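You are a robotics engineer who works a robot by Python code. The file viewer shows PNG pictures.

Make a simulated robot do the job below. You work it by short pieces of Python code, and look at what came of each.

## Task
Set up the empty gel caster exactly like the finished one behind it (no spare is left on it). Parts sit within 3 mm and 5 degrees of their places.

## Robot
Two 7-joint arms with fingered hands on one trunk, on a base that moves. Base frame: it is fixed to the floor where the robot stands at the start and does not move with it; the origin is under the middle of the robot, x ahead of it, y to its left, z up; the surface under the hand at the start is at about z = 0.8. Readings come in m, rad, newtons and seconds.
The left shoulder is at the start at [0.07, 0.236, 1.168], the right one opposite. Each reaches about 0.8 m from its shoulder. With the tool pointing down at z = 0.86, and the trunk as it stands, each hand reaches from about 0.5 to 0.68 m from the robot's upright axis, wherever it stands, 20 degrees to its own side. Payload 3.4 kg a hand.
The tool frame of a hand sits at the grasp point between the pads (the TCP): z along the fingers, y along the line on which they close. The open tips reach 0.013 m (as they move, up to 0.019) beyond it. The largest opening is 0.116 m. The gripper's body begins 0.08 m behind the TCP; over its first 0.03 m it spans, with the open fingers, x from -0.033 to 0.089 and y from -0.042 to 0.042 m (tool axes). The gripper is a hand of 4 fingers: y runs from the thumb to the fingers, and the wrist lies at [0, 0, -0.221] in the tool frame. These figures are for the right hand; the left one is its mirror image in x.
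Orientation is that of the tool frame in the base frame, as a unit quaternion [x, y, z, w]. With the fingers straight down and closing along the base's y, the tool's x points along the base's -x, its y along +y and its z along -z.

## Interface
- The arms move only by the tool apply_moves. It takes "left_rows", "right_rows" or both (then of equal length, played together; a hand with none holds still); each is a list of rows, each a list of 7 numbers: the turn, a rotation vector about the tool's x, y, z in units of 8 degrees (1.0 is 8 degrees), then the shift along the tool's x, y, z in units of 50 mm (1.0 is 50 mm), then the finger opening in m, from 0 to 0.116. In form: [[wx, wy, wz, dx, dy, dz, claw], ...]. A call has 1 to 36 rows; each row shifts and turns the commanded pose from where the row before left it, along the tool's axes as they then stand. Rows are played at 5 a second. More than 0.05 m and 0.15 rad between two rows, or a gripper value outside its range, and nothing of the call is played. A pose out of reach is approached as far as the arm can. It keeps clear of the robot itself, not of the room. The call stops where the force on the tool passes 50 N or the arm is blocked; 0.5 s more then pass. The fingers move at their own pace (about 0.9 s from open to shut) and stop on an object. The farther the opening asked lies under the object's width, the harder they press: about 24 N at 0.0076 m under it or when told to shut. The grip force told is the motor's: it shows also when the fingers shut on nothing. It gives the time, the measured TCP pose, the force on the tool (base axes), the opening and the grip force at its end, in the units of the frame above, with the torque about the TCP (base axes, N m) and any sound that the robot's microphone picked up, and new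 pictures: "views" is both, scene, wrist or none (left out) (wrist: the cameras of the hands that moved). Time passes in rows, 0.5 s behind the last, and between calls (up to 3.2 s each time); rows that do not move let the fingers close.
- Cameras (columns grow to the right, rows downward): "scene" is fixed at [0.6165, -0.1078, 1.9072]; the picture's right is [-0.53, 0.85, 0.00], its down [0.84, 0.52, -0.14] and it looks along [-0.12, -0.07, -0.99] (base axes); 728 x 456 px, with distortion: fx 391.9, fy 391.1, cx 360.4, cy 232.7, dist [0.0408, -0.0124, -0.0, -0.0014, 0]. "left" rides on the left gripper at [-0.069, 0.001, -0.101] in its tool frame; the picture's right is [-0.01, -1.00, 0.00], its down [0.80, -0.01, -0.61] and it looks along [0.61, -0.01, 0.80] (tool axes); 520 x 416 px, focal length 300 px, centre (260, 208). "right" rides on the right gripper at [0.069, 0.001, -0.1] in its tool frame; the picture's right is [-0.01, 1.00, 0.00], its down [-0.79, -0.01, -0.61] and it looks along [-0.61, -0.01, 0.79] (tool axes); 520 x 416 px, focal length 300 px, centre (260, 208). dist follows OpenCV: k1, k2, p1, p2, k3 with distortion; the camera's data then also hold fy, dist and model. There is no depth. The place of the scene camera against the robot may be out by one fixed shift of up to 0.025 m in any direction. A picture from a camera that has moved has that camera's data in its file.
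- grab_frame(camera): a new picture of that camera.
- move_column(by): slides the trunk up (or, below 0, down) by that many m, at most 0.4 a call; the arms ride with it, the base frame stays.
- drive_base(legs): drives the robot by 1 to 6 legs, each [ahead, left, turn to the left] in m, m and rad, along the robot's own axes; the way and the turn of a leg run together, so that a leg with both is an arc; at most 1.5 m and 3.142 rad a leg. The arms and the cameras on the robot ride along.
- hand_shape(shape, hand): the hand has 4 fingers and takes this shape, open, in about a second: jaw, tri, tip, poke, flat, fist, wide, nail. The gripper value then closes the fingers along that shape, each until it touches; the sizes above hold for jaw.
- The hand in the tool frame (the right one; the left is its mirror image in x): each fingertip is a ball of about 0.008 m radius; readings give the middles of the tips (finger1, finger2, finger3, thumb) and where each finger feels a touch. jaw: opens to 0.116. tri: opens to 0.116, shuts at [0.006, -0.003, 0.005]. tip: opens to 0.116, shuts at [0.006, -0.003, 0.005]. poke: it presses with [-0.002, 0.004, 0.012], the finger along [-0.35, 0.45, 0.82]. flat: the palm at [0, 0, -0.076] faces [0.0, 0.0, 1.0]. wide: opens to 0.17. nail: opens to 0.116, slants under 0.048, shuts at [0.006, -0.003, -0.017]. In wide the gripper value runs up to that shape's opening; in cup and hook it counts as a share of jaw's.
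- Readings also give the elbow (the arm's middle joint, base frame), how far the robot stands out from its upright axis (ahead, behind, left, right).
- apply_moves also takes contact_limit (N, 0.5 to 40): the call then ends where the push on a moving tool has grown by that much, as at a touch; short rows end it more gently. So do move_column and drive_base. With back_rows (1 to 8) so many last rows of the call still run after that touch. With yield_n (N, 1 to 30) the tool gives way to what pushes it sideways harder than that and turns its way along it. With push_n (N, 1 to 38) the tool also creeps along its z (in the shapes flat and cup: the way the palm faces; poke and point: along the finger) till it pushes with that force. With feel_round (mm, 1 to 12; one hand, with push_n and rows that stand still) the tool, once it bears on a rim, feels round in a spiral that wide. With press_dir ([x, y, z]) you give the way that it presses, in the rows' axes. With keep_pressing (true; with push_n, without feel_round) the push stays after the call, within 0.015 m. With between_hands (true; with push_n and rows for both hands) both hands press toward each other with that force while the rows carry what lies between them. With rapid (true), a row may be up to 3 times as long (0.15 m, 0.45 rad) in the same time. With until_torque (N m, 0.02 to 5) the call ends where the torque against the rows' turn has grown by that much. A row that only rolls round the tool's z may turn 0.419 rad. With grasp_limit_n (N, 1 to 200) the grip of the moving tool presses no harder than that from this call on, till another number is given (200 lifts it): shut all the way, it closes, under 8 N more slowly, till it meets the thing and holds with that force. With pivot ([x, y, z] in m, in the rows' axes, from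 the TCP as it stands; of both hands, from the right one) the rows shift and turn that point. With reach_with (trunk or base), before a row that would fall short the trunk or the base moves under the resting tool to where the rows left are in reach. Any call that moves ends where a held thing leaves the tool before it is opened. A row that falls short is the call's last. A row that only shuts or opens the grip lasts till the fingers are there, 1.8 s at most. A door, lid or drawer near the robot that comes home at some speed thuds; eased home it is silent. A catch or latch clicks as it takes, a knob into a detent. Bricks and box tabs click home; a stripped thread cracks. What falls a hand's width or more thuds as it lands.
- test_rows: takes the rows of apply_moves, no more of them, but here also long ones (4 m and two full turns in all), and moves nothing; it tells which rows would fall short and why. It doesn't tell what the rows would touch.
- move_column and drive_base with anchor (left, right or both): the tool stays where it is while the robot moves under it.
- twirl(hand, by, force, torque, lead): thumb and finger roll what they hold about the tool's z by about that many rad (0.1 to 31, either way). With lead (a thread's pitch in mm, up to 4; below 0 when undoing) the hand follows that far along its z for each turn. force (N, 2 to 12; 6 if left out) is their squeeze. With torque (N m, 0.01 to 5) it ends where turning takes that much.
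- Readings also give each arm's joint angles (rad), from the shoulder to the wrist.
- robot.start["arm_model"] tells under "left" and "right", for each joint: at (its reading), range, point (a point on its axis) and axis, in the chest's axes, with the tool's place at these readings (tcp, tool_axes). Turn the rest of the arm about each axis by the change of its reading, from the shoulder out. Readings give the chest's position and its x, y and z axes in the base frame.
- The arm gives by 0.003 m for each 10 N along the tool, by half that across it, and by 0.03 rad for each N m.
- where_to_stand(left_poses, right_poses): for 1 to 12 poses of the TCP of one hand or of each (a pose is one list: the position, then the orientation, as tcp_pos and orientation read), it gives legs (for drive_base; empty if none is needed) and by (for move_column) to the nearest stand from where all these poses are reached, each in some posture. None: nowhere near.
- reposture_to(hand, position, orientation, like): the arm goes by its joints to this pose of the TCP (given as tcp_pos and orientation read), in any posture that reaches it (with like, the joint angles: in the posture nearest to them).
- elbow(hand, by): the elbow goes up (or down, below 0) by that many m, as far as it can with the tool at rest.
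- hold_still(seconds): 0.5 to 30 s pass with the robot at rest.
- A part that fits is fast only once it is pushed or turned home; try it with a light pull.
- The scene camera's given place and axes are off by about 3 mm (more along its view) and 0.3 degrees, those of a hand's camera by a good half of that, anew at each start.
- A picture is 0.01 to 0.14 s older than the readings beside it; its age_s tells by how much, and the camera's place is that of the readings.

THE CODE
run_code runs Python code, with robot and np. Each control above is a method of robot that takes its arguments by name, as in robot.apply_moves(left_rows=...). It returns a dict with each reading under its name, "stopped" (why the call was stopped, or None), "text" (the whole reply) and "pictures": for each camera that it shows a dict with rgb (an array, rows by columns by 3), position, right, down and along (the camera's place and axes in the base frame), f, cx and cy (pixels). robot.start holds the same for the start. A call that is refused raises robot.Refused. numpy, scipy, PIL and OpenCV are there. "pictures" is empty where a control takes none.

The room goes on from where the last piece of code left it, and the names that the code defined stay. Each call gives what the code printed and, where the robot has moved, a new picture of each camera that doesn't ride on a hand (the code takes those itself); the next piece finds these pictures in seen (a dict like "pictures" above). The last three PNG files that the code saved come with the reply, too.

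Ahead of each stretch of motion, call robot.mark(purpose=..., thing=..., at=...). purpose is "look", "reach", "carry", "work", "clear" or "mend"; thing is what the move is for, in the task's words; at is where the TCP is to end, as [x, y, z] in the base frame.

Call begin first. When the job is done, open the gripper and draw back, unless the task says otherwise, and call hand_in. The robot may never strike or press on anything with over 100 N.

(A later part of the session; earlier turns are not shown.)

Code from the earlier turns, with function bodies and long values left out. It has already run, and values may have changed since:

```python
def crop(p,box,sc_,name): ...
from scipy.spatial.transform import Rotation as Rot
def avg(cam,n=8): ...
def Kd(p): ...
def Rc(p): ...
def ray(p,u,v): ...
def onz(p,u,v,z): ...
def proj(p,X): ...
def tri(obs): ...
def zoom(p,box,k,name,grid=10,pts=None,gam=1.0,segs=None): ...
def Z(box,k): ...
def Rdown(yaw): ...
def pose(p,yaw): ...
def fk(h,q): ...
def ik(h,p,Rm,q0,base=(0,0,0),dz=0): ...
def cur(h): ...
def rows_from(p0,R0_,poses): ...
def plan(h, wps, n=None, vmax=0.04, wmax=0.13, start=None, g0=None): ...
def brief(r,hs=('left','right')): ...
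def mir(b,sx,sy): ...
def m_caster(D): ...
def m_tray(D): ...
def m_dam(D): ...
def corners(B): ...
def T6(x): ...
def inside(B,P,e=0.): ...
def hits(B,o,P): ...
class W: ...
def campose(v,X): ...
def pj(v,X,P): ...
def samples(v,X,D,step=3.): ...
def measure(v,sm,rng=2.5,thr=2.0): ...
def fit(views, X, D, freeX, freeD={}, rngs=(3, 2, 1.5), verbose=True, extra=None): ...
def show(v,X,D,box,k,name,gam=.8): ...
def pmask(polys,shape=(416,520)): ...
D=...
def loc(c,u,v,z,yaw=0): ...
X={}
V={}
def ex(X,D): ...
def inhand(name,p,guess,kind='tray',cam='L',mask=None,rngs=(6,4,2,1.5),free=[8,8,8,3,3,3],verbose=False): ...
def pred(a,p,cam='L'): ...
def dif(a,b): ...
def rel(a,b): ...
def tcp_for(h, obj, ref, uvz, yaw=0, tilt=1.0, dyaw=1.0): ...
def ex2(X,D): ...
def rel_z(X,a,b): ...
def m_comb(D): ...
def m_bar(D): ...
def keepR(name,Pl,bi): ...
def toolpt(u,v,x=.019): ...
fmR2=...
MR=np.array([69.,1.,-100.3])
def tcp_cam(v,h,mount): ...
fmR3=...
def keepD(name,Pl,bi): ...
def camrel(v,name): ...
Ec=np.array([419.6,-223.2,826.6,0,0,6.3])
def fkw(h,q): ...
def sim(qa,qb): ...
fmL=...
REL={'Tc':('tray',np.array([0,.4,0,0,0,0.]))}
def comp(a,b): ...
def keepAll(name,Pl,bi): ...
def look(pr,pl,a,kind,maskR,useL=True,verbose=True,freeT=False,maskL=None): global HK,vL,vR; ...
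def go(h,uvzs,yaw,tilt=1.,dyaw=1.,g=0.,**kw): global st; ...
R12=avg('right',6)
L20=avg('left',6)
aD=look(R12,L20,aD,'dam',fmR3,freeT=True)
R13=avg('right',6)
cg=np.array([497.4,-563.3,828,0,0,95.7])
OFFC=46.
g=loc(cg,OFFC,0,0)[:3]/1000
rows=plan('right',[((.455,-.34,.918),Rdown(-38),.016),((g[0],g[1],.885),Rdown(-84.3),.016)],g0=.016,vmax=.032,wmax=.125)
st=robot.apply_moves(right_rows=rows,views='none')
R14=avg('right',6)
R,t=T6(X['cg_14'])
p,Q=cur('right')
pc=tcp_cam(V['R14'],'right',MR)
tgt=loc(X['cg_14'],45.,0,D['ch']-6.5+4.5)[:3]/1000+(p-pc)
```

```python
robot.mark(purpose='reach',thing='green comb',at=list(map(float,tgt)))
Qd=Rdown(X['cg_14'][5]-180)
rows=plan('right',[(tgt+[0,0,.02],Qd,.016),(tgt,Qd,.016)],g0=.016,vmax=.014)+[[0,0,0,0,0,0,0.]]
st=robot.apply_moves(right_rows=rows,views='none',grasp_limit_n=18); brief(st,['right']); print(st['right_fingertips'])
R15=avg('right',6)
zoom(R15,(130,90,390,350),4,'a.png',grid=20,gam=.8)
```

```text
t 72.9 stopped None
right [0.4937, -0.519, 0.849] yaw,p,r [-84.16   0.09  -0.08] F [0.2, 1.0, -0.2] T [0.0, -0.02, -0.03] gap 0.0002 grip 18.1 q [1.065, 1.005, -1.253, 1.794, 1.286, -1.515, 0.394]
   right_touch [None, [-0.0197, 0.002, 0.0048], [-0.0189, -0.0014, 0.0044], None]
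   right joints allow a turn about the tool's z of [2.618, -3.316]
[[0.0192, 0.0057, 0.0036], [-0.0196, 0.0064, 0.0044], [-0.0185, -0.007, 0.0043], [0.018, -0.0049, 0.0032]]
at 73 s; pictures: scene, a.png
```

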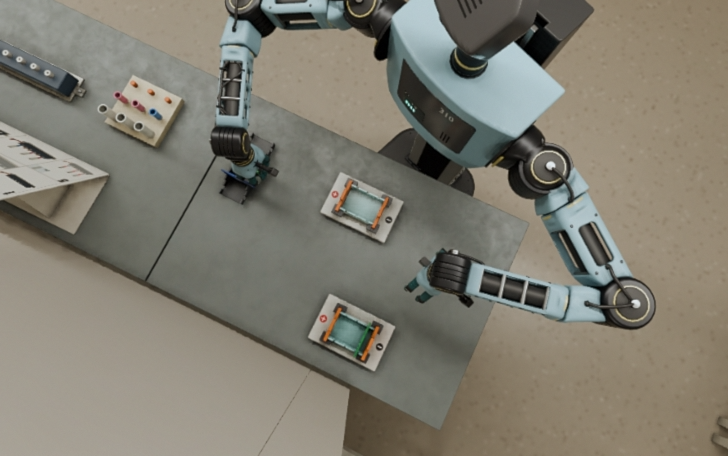

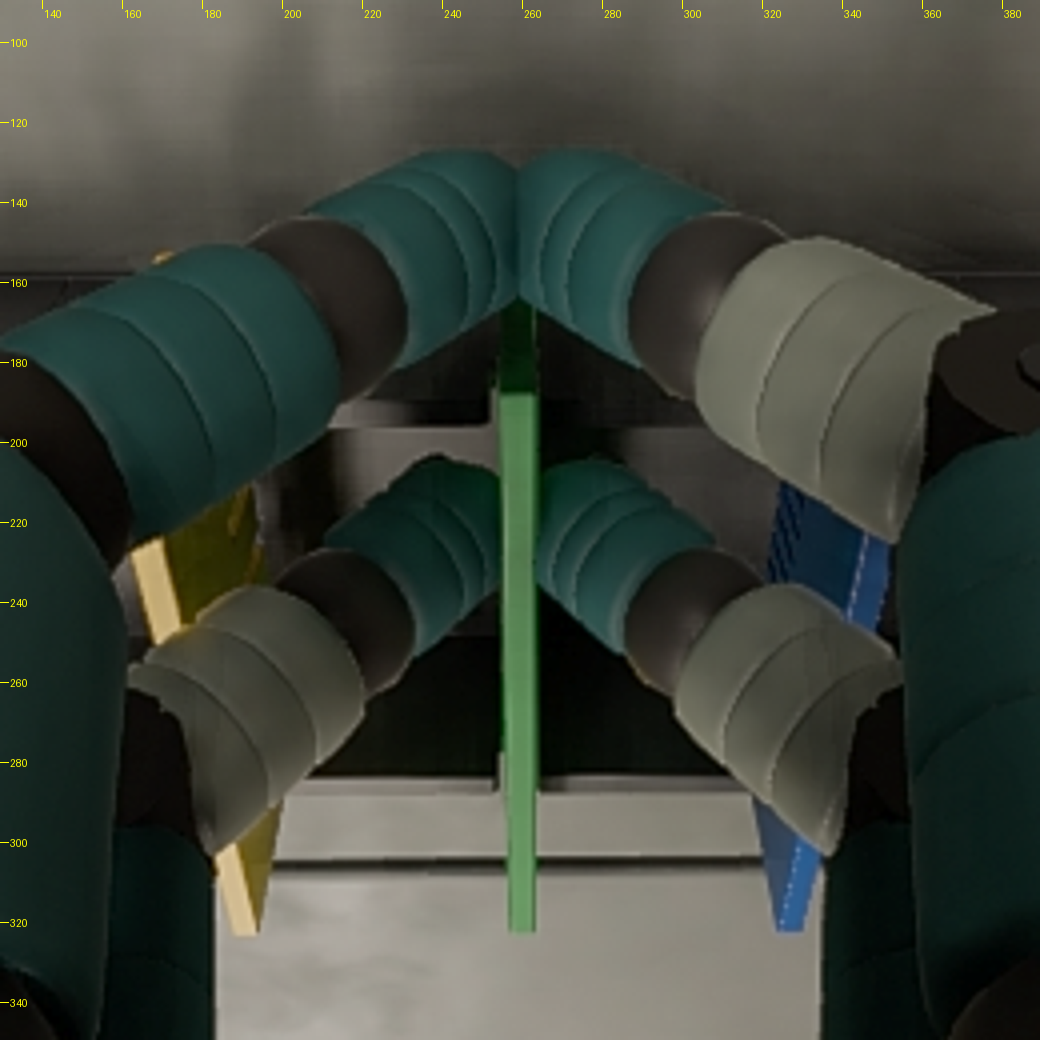

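```python
fmR4=pmask([[(0,340),(80,200),(110,175),(190,145),(240,123),(280,123),(335,145),(440,175),(520,330),(520,416),(0,416),(0,340)]])
hole=pmask([[(251,168),(268,168),(268,335),(251,335)],[(186,305),(251,262),(251,370),(186,370)],[(268,262),(332,305),(332,370),(268,370)],[(251,335),(268,335),(268,370),(251,370)]])
fmR4&=~hole
X['C15']=X['cg_14'].copy()
V['R15']=dict(name='R15',cam='R',p=R15,objs=[('C15','comb')],mask=fmR4,keep=lambda n,P,b:P[:,2]>2)
fit([V['R15']],X,D,{'C15':[3,3,2,2,.2,2]},rngs=(4,2,1.5))
aC=camrel(V['R15'],'C15')
notch=loc(Ec,-45,32.6,0)[:3]/1000
robot.mark(purpose='carry',thing='green comb',at=[float(notch[0]),float(notch[1]),.872])
st=robot.apply_moves(right_rows=[[0,0,0,0,0,-.1,0],[0,0,0,0,0,-.18,0]],views='none'); brief(st,['right'])
R16=avg('right',6)
X['C16']=pred(aC,R16,'R')
V['R16']=dict(V['R15'],name='R16',p=R16,objs=[('C16','comb')]); V['R16'].pop('img',None)
fit([V['R16']],X,D,{'C16':[1,1,1,2,3,2]},rngs=(4,2,1.5)); print(dif(aC,camrel(V['R16'],'C16')))
zoom(R16,(130,90,390,350),4,'a.png',grid=20,gam=.8)
```

```text
R15/C15 n=108 med=0.18
  C15 [ 498.99 -565.38  827.89   -0.63    0.08   95.8 ] +- [0.21 0.52 0.53 0.55 0.19 0.07]
t 73.9 stopped None
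right [0.4942, -0.5183, 0.8614] yaw,p,r [-84.16   0.09  -0.08] F [1.1, -0.2, 0.1] T [-0.01, 0.01, -0.01] gap 0.0002 grip 18.0 q [1.084, 1.009, -1.237, 1.806, 1.306, -1.545, 0.398]
   right_touch [None, [-0.0181, 0.002, 0.0034], [-0.0198, -0.0015, 0.0041], None]
   right joints allow a turn about the tool's z of [2.618, -3.316]
R16/C16 n=114 med=0.28
  C16 [ 500.39 -565.86  840.26   -1.03    0.12   95.81] +- [0.15 0.69 0.61 0.38 0.35 0.05]
(array([-0.58, -0.13, -0.32]), array([-0.5 ,  0.04,  0.05]))
at 74 s; pictures: scene, a.png
```

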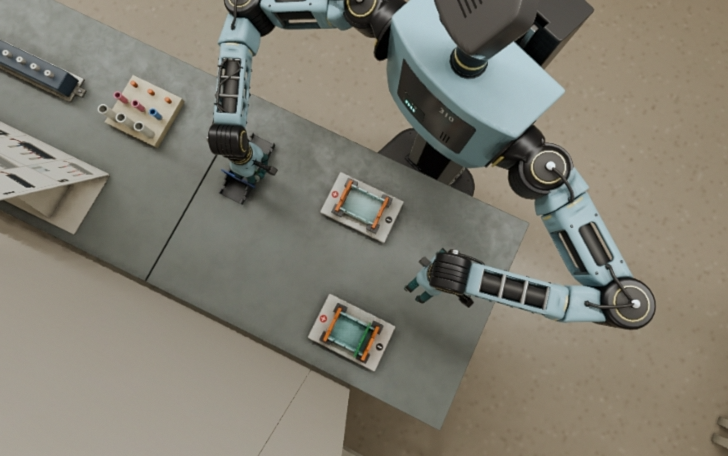

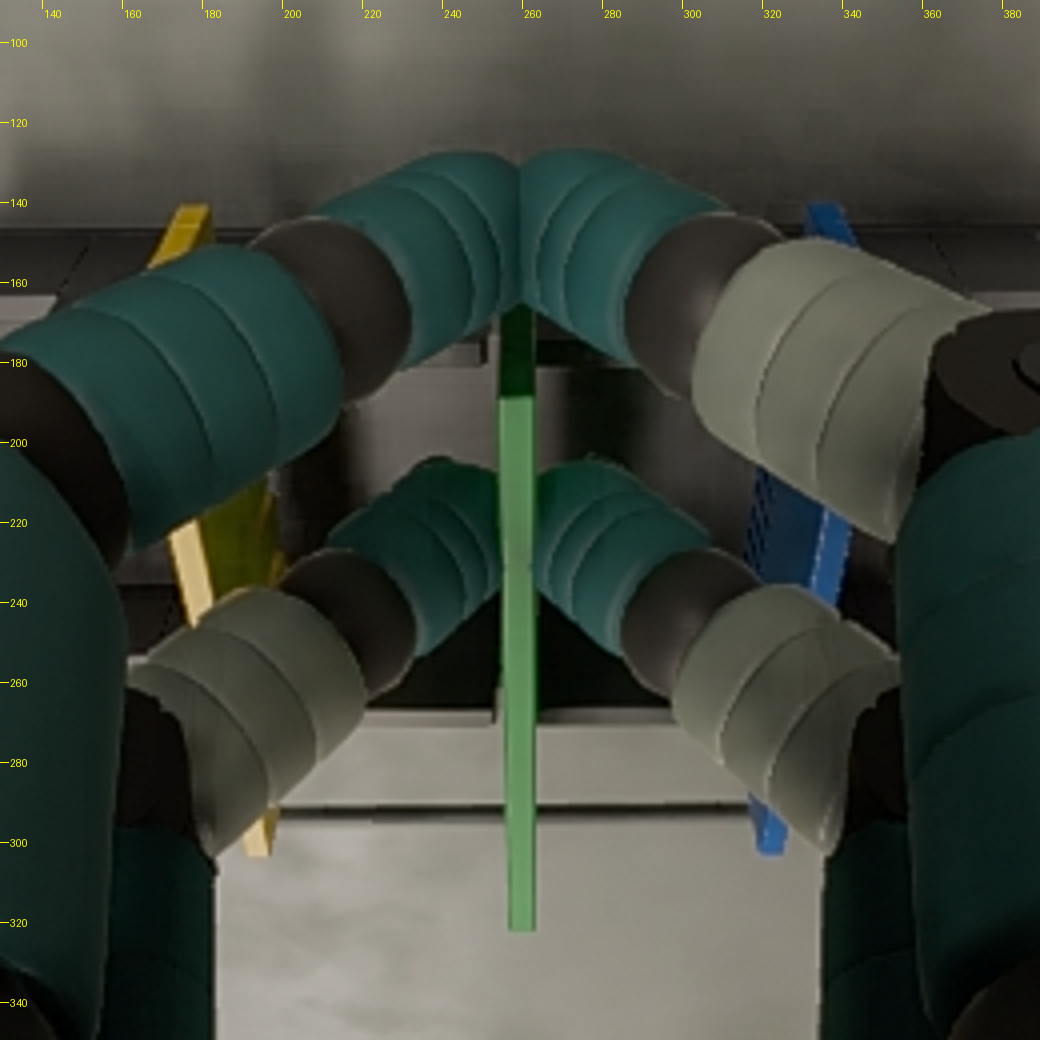

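```python
p,Q=cur('right')
X['H']=X['C16'].copy(); X['Ec']=Ec.copy()
ph,Qh=tcp_for('right','H','Ec',(0.3,32.6,42),yaw=180,tilt=0); print(ph,(Qh*Rot.from_quat([0,1,0,0]).inv()).as_euler('ZYX',degrees=True))
rows=plan('right',[(p+[0,0,.022],Q,0),(p+[-.002,.004,.048],Q,0),((.435,-.37,.935),Rdown(-38),0),((ph[0]+.006,ph[1]-.022,.934),Rdown(2),0),(ph+[0,0,.025],Qh,0),(ph,Qh,0)],g0=0,vmax=.022,wmax=.11)
more=plan('right',[(ph-[0,0,.02],Qh,0)],g0=0,start=(ph,Qh))
print(len(rows)); t=robot.test_rows(right_rows=rows+more); print(t['text'])
assert t['text'].startswith('every row')
st=robot.apply_moves(right_rows=rows,views='none'); brief(st,['right'])
R17=avg('right',6); L22=avg('left',6)
zoom(R17,(0,0,520,416),2,'a.png',grid=50,gam=.8); zoom(L22,(130,220,320,390),6,'b.png',gam=.8)
```

```text
[ 0.3688 -0.1974  0.8897] [ 6.3239  0.0851 -0.0768]
22
every row is in reach
right fingertips at the last pose, as now bent (base frame): [[0.348, -0.194, 0.868], [0.386, -0.189, 0.868], [0.388, -0.203, 0.868], [0.35, -0.204, 0.869]]
t 79.6 stopped None
right [0.369, -0.1987, 0.8904] yaw,p,r [ 6.42  0.24 -0.22] F [-0.3, 0.2, -0.5] T [0.04, 0.03, 0.0] gap 0.0002 grip 18.5 q [1.267, 0.283, -1.557, 2.189, 1.292, -1.682, -0.051]
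   right_touch [None, [-0.0188, 0.0016, 0.0041], [-0.0197, -0.0022, 0.0035], None]
   right joints allow a turn about the tool's z of [3.142, -2.967]
at 80 s; pictures: scene, a.png, b.png
```

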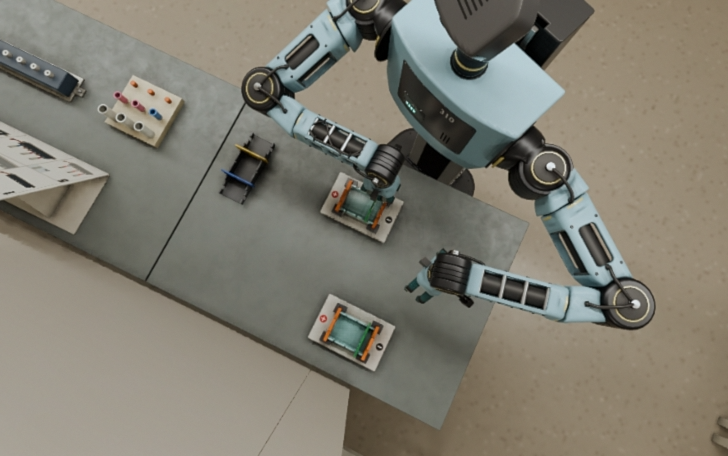

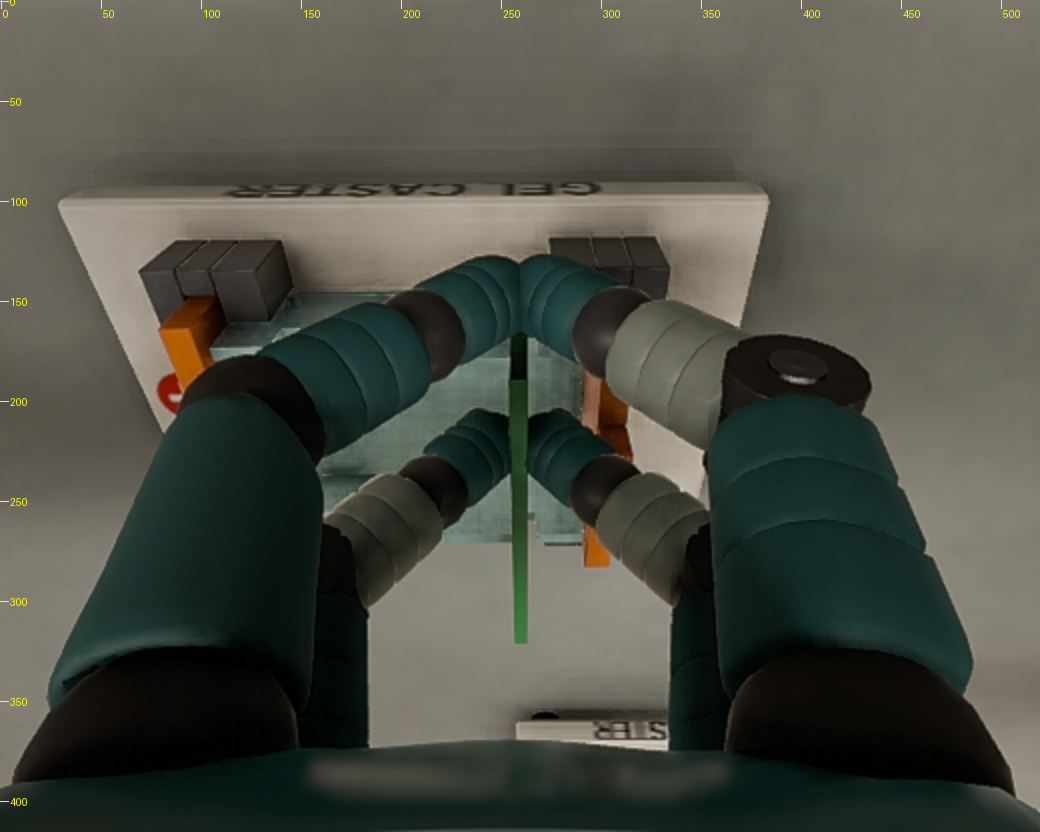

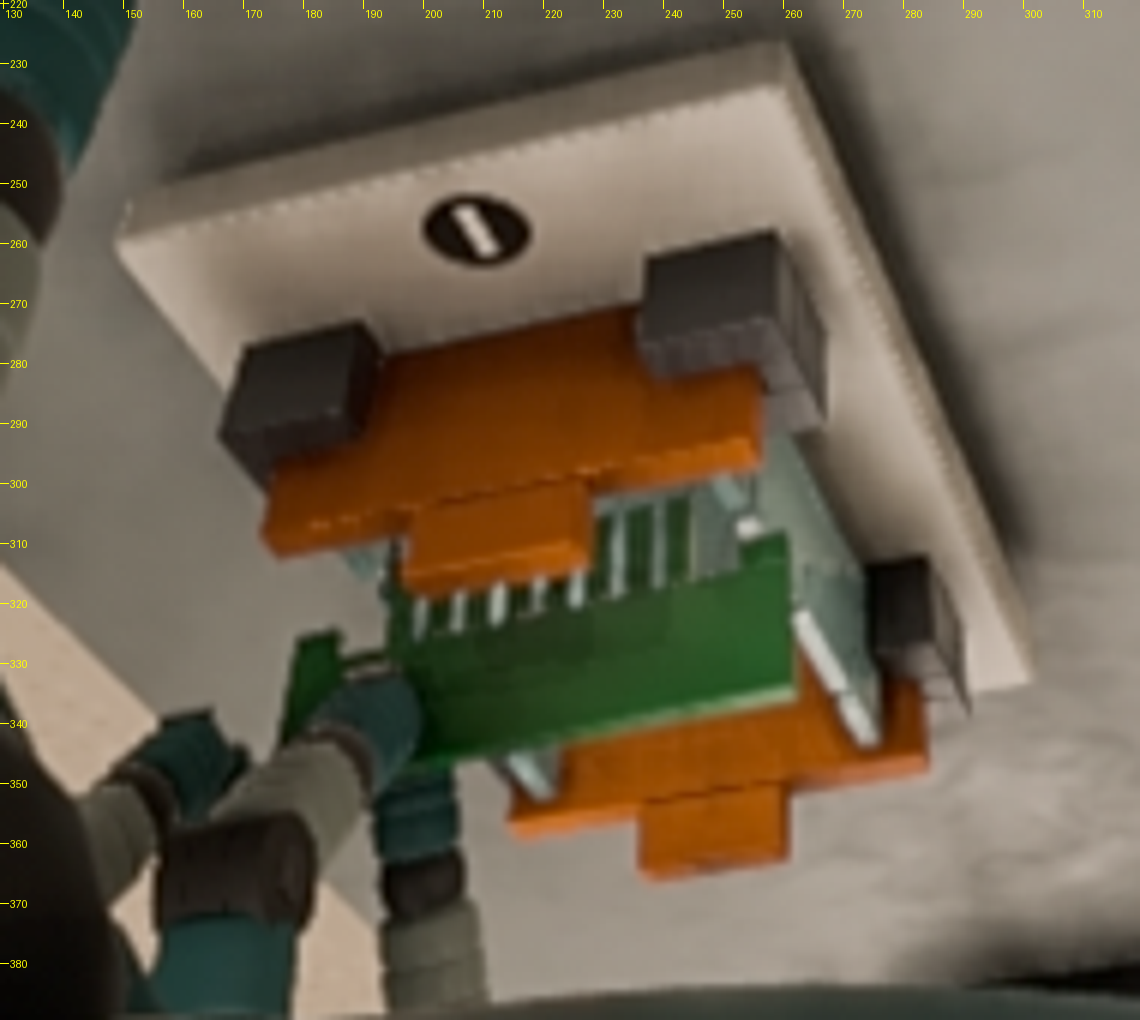

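```python
fmR5=pmask([[(0,345),(90,192),(100,180),(128,172),(170,148),(195,145),(235,124),(285,124),(320,140),(350,148),(375,163),(425,170),(440,195),(490,330),(520,375),(520,416),(0,416)]])
fmR5&=~pmask([[(252,170),(267,170),(267,335),(252,335)],[(222,268),(252,240),(252,335),(188,335),(188,305)],[(267,242),(290,258),(330,305),(330,335),(267,335)],[(222,192),(252,170),(252,200),(222,205)],[(267,170),(284,182),(298,193),(298,203),(267,200)]])
fmL5=fmL|pmask([[(135,350),(150,344),(163,335),(174,342),(178,340),(186,326),(197,328),(202,340),(200,347),(208,347),(212,390),(135,390)]])
REL['Tc']=('tray',np.array([.25,.45,0,0,0,0])); REL['Dm']=('dam',np.array([.3,54.8,0,0,0,0])); REL['Dp']=('dam',np.array([.5,-54.8,0,0,0,0]))
D['cd']=6.; D['ce']=39.5
aC=look(R17,L22,aC,'comb',fmR5,maskL=fmL5)
fit([vR,vL],X,D,{'H':[2,2,2,3,1,1],'v_nowR':[3,3,3,.3,.3,.3],'v_nowL':[3,3,3,.3,.3,.3],'Tc':[.3,.3,0,0,0,.3]},{'cd':1.5,'ce':1.,'ch':.7},rngs=(2,1.5))
print(rel('H','Ec'),rel('H','Tc'),rel('Tc','Ec'))
show(vR,X,D,(180,105,350,330),5,'a.png');show(vL,X,D,(150,260,300,375),7,'b.png')
```

```text
nowR/H n=157 med=0.03; nowR/Ec n=397 med=0.37; nowR/Tc n=93 med=0.46; nowR/Dp n=24 med=0.66; nowR/Dm n=24 med=0.52; nowL/H n=137 med=0.32; nowL/Ec n=259 med=0.32; nowL/Tc n=67 med=0.33; nowL/Dp n=72 med=0.25; nowL/Dm n=92 med=0.45
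  H [ 413.14 -193.65  872.05   -0.43   -1.19 -173.88] +- [0.14 0.09 0.16 0.18 0.18 0.08]
  v_nowR [ 1.63  1.17 -3.49  0.04 -0.07  0.03] +- [0.44 0.32 0.12 0.1  0.13 0.05]
  v_nowL [ 1.34  0.54 -0.31  0.1  -0.08  0.01] +- [0.8  0.61 0.65 0.11 0.13 0.09]
held in caster (array([-3.17, 30.08, 45.45]), array([ -0.43,  -1.19, 179.82])) tray (array([0.25, 0.45, 0.  ]), array([0., 0., 0.]))
nowR/H n=114 med=0.07; nowR/Ec n=393 med=0.38; nowR/Tc n=91 med=0.39; nowR/Dp n=26 med=0.74; nowR/Dm n=25 med=0.44; nowL/H n=132 med=0.29; nowL/Ec n=259 med=0.31; nowL/Tc n=67 med=0.32; nowL/Dp n=72 med=0.22; nowL/Dm n=96 med=0.47
  H [ 412.88 -193.75  871.24   -0.47   -1.27 -173.8 ] +- [0.15 0.13 0.31 0.29 0.18 0.08]
  v_nowR [ 1.32  0.95 -3.37  0.01  0.   -0.02] +- [0.43 0.32 0.12 0.09 0.13 0.05]
  v_nowL [ 0.63  0.69 -0.45  0.12  0.02  0.01] +- [0.79 0.6  0.65 0.11 0.13 0.09]
  Tc [ 419.6  -222.9   826.6     0.      0.      6.65] +- [0.08 0.1  0.09]
  {'cd': 6.13, 'ce': 39.06, 'ch': 22.84}
(array([-3.45, 30.01, 44.64]), array([ -0.47,  -1.27, 179.9 ])) (array([-3.3 , 29.73, 44.64]), array([ -0.47,  -1.27, 179.55])) (array([0.03, 0.3 , 0.  ]), array([0.  , 0.  , 0.35]))
at 80 s; pictures: a.png, b.png
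```

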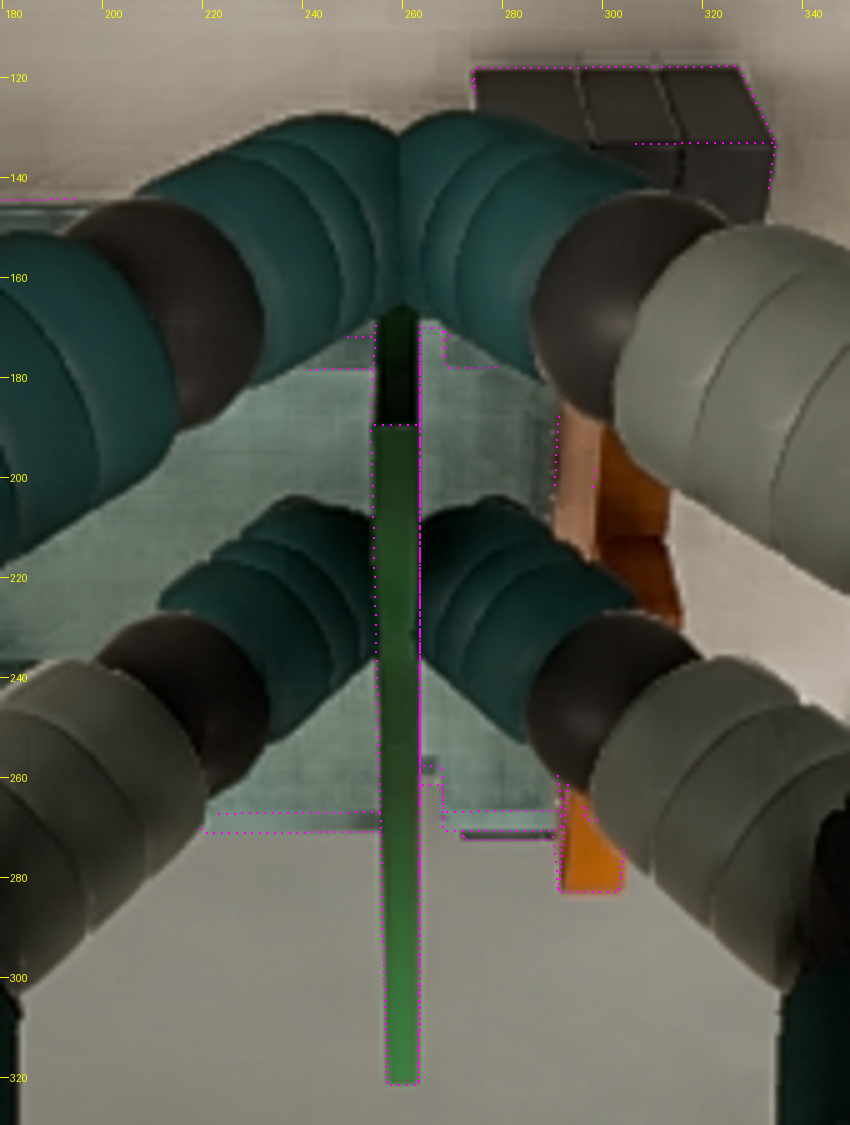

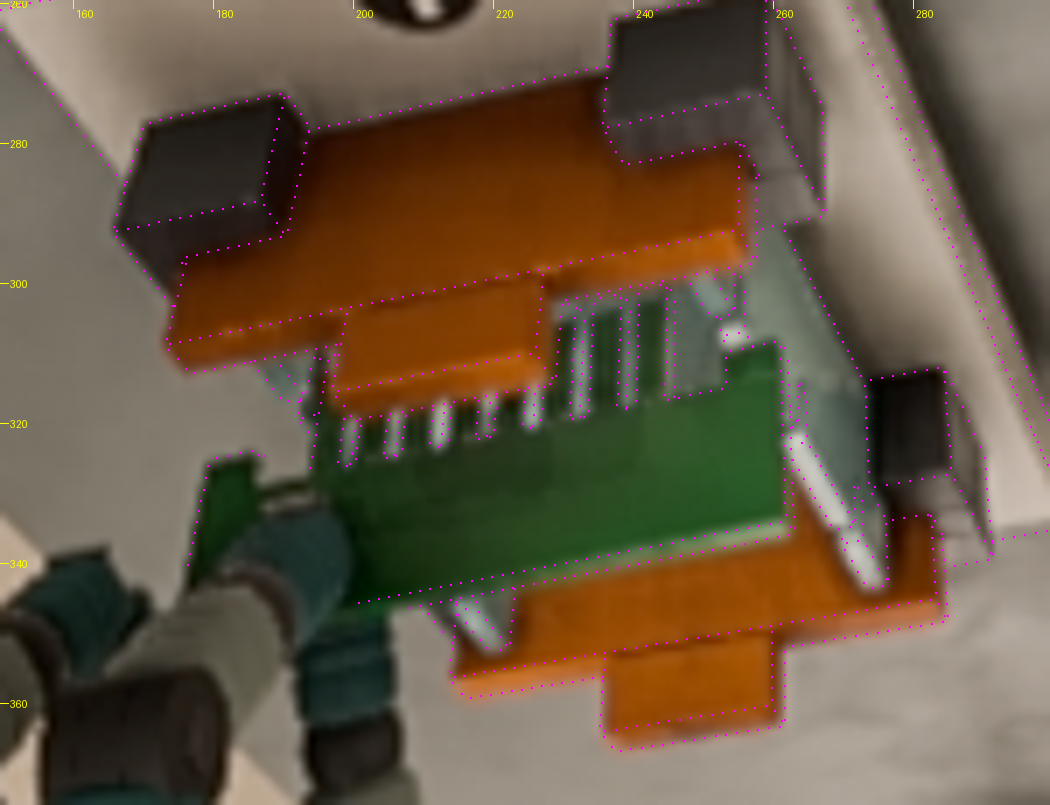

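```python
go('right',[(0.15,32.5,z) for z in (43,39,36.3)],180,tilt=.7,dyaw=1.,contact_limit=2.5)
R18=avg('right',6); L23=avg('left',6)
aC=camrel(vR,'H')
fmL6=fmL|pmask([[(135,343),(150,336),(163,326),(176,333),(180,331),(188,317),(200,319),(205,333),(203,339),(211,339),(215,390),(135,390)]])
aC=look(R18,L23,aC,'comb',fmR5,maskL=fmL6)
show(vR,X,D,(200,150,320,330),6,'a.png');show(vL,X,D,(150,260,300,375),7,'b.png'); zoom(R18,(230,155,290,295),8,'c.png',gam=.8)
```

```text
t 80.6 stopped None
right [0.3723, -0.1951, 0.8822] yaw,p,r [ 6.19 -0.66 -0.49] F [0.1, 0.0, 0.3] T [0.0, 0.01, 0.0] gap 0.0002 grip 18.2 q [1.26, 0.265, -1.58, 2.169, 1.258, -1.672, -0.049]
   right_touch [None, [-0.0191, 0.0023, 0.0038], [-0.0193, -0.0011, 0.0041], None]
   right joints allow a turn about the tool's z of [3.142, -2.967]
nowR/H n=115 med=0.06; nowR/Ec n=394 med=0.41; nowR/Tc n=126 med=0.44; nowR/Dp n=31 med=0.93; nowR/Dm n=43 med=0.47; nowL/H n=87 med=0.27; nowL/Ec n=257 med=0.33; nowL/Tc n=66 med=0.39; nowL/Dp n=72 med=0.25; nowL/Dm n=93 med=0.38
  H [ 416.57 -190.41  863.63   -0.04   -0.84 -173.81] +- [0.17 0.11 0.16 0.27 0.18 0.07]
  v_nowR [ 0.8   1.03 -2.33  0.23  0.09  0.2 ] +- [0.35 0.26 0.11 0.08 0.11 0.04]
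  v_nowL [ 0.82  0.19 -0.03  0.03 -0.01 -0.  ] +- [0.82 0.6  0.65 0.11 0.14 0.09]
held in caster (array([ 0.59, 32.93, 37.03]), array([ -0.04,  -0.84, 179.89])) tray (array([0.25, 0.45, 0.  ]), array([0., 0., 0.]))
at 81 s; pictures: scene, a.png, b.png, c.png
```

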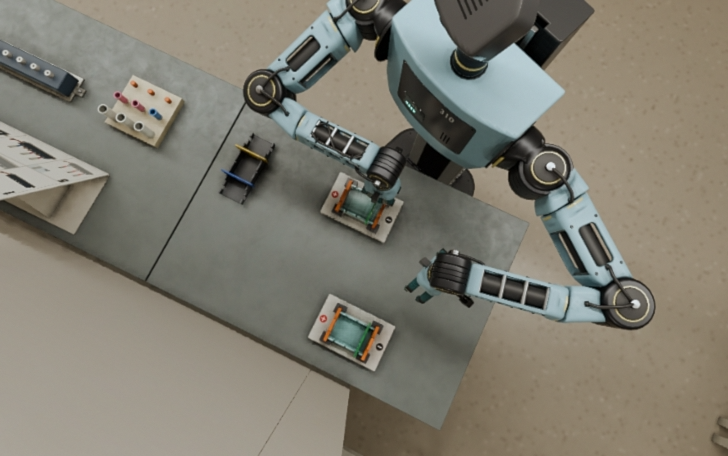

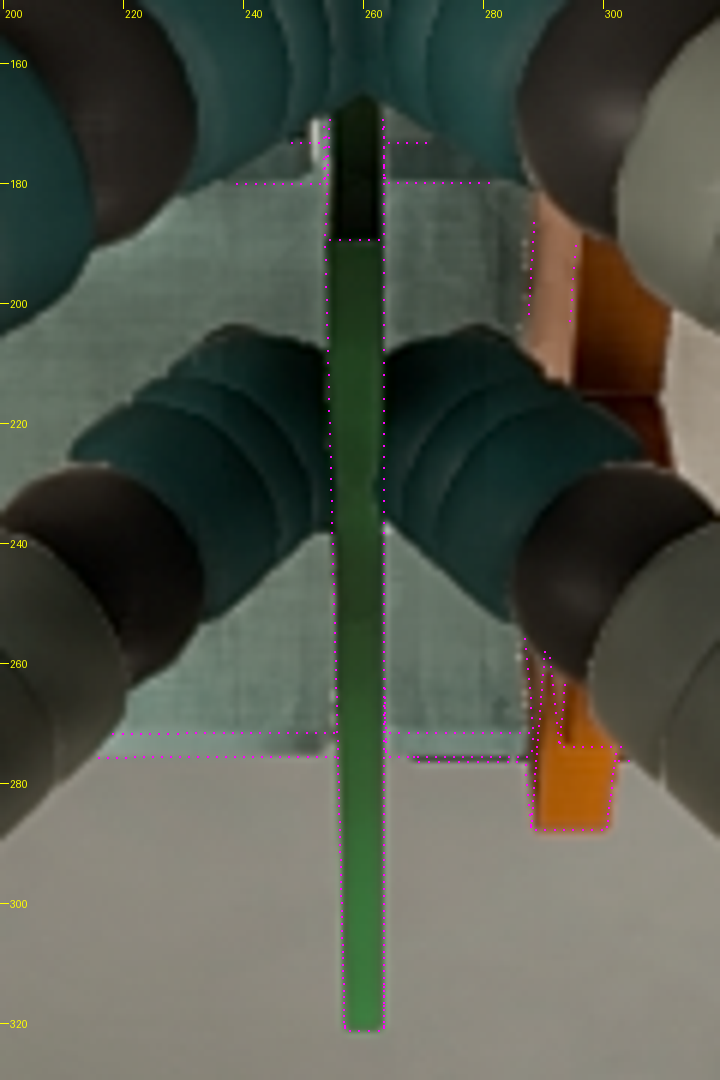

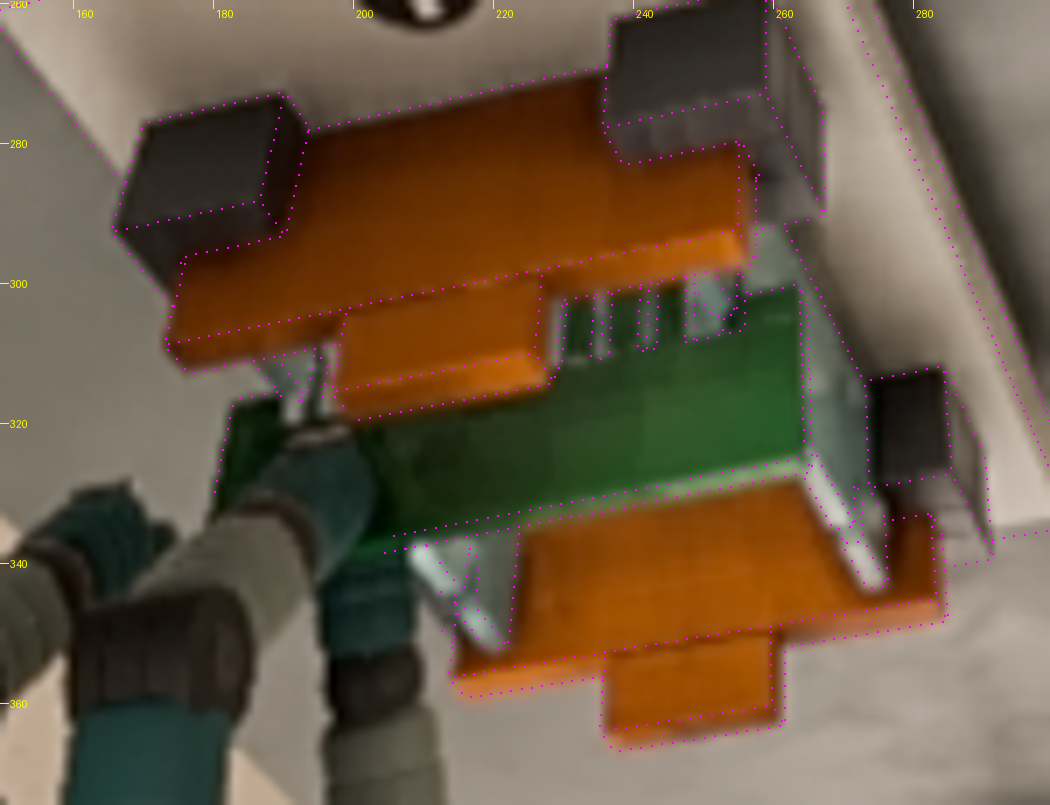

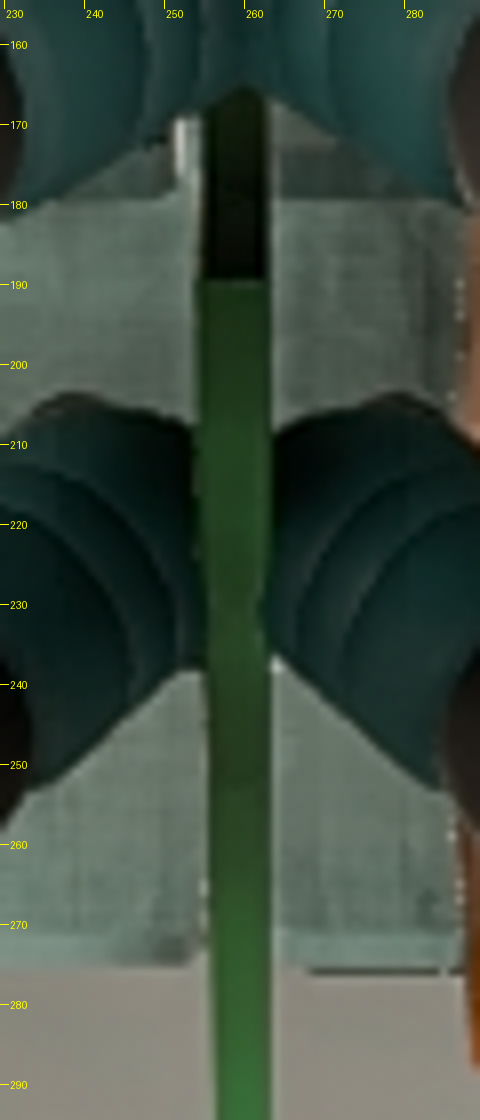

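```python
go('right',[(0.3,32.4,z) for z in (35.5,33,30,27,25,24,23)],180,tilt=.4,dyaw=.6,contact_limit=2.5)
R19=avg('right',6); L24=avg('left',6)
fmL7=fmL|pmask([[(135,333),(150,326),(165,315),(178,321),(182,319),(190,305),(202,307),(207,322),(205,328),(213,328),(218,390),(135,390)]])
aC=look(R19,L24,aC,'comb',fmR5,maskL=fmL7)
show(vR,X,D,(200,150,320,330),6,'a.png');show(vL,X,D,(150,260,300,375),7,'b.png')
```

```text
t 82.2 stopped None
right [0.3696, -0.1964, 0.869] yaw,p,r [ 6.31 -0.9  -0.28] F [-0.2, -0.5, 1.5] T [0.0, -0.03, -0.02] gap 0.0002 grip 18.0 q [1.241, 0.276, -1.611, 2.169, 1.215, -1.646, -0.052]
   right_touch [None, [-0.0193, 0.0018, 0.0045], [-0.019, -0.0016, 0.0034], None]
   right joints allow a turn about the tool's z of [3.142, -2.967]
nowR/H n=106 med=0.14; nowR/Ec n=426 med=0.61; nowR/Tc n=141 med=0.29; nowR/Dp n=20 med=0.54; nowR/Dm n=56 med=0.50; nowL/H n=56 med=0.25; nowL/Ec n=258 med=0.36; nowL/Tc n=71 med=0.33; nowL/Dp n=65 med=0.19; nowL/Dm n=80 med=0.40
  H [ 415.96 -191.38  850.73    0.29    0.16 -173.98] +- [0.25 0.22 0.19 0.56 0.21 0.08]
  v_nowR [ 0.82  1.13 -1.8   0.1  -0.09  0.17] +- [0.32 0.2  0.1  0.07 0.11 0.03]
  v_nowL [ 1.19  0.26 -0.21  0.06 -0.04 -0.  ] +- [0.85 0.6  0.7  0.11 0.14 0.1 ]
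held in caster (array([-0.12, 32.03, 24.13]), array([  0.29,   0.16, 179.72])) tray (array([0.25, 0.45, 0.  ]), array([0., 0., 0.]))
at 82 s; pictures: scene, a.png, b.png
```

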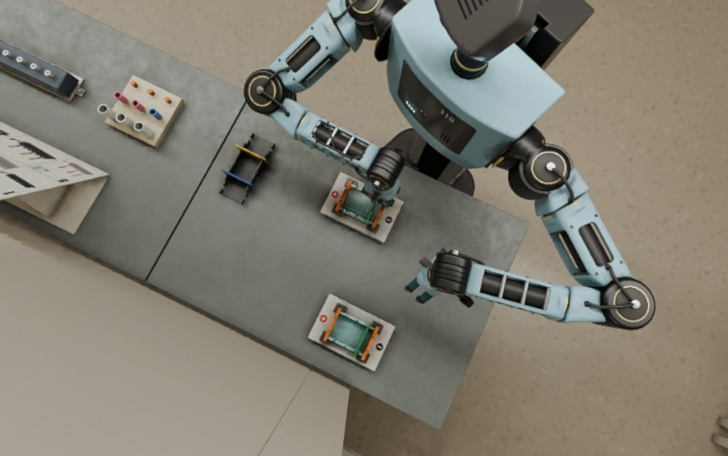

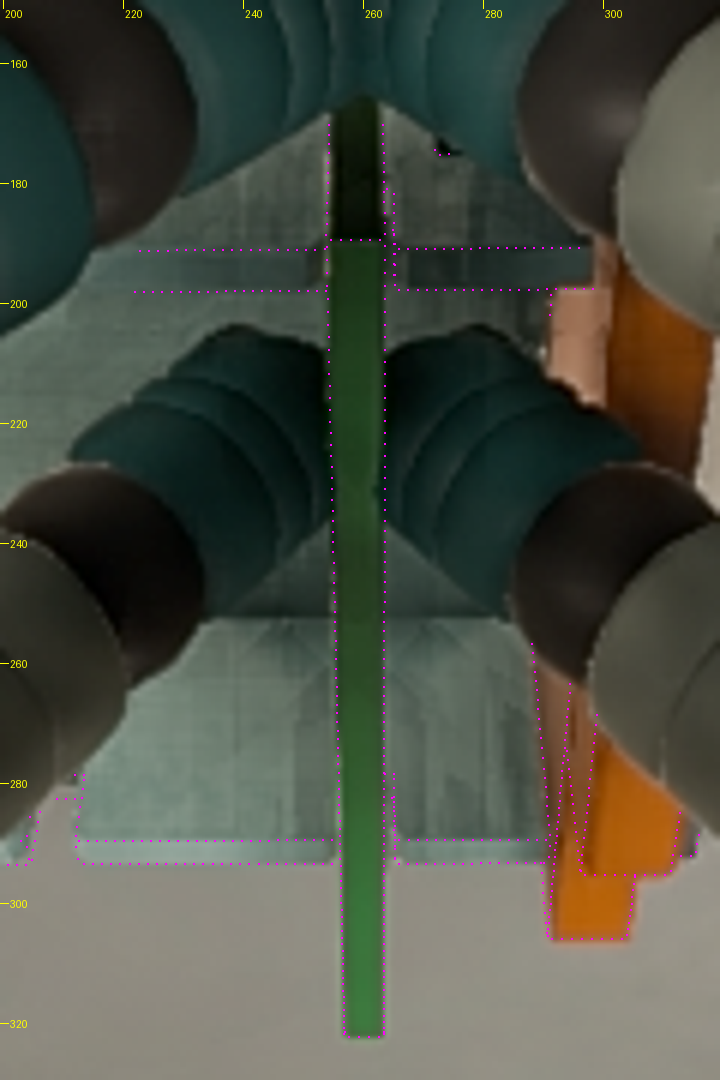

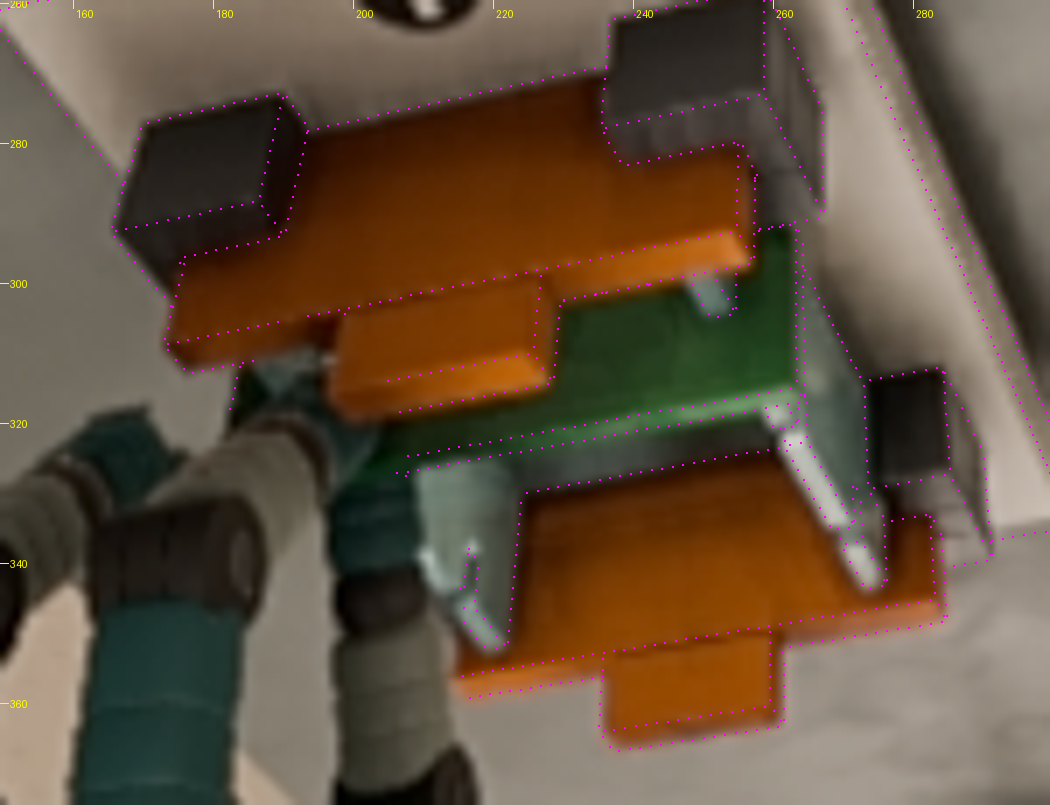

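```python
p,Q=cur('right')
fin=np.array([.40,-.33,1.0])
robot.mark(purpose='clear',thing='green comb',at=list(map(float,fin)))
rows=[[0,0,0,0,0,0,.008]]+plan('right',[(p+[0,-.001,.018],Q,.008),(p+[0,-.004,.045],Q,.008),(fin,Rdown(6),.1)],g0=.008,vmax=.02)
t=robot.test_rows(right_rows=rows)['text']; print(len(rows),t, np.round(np.array(rows)[:6,3:],3))
assert t.startswith('every row')
st=robot.apply_moves(right_rows=rows,views='none'); brief(st)
R20=avg('right',8); L25=avg('left',8); S9=avg('scene',10)
zoom(R20,(0,0,520,416),2,'a.png',grid=50,gam=.85); zoom(L25,(130,220,320,390),5,'b.png',gam=.8); zoom(S9,(200,120,450,400),4,'c.png',grid=50)
```

```text
14 every row is in reach
right fingertips at the last pose, as now bent (base frame): [[0.382, -0.325, 0.996], [0.419, -0.32, 0.996], [0.421, -0.334, 0.996], [0.383, -0.335, 0.997]] [[ 0.     0.     0.     0.008]
 [-0.002 -0.007 -0.143  0.008]
 [-0.002 -0.02  -0.287  0.008]
 [-0.002 -0.039 -0.37   0.008]
 [-0.001 -0.071 -0.279  0.015]
 [-0.01  -0.127 -0.262  0.025]]
t 86.1 stopped None
left [0.5002, 0.021, 0.9511] yaw,p,r [77.98  0.14 -0.18] F [0.2, 0.5, -0.5] T [0.01, 0.0, 0.01] gap 0.0966 grip 0.0 q [1.442, 1.395, -1.424, 2.41, -1.574, 1.595, 1.065]
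right [0.4004, -0.3293, 0.9994] yaw,p,r [ 6.54 -0.09 -0.35] F [0.2, 0.2, 0.0] T [0.0, -0.03, 0.01] gap 0.1001 grip 0.0 q [1.456, 0.747, -1.272, 2.304, 1.649, -1.794, -0.391]
   right joints allow a turn about the tool's z of [3.316, -2.618]
at 86 s; pictures: scene, a.png, b.png, c.png
```

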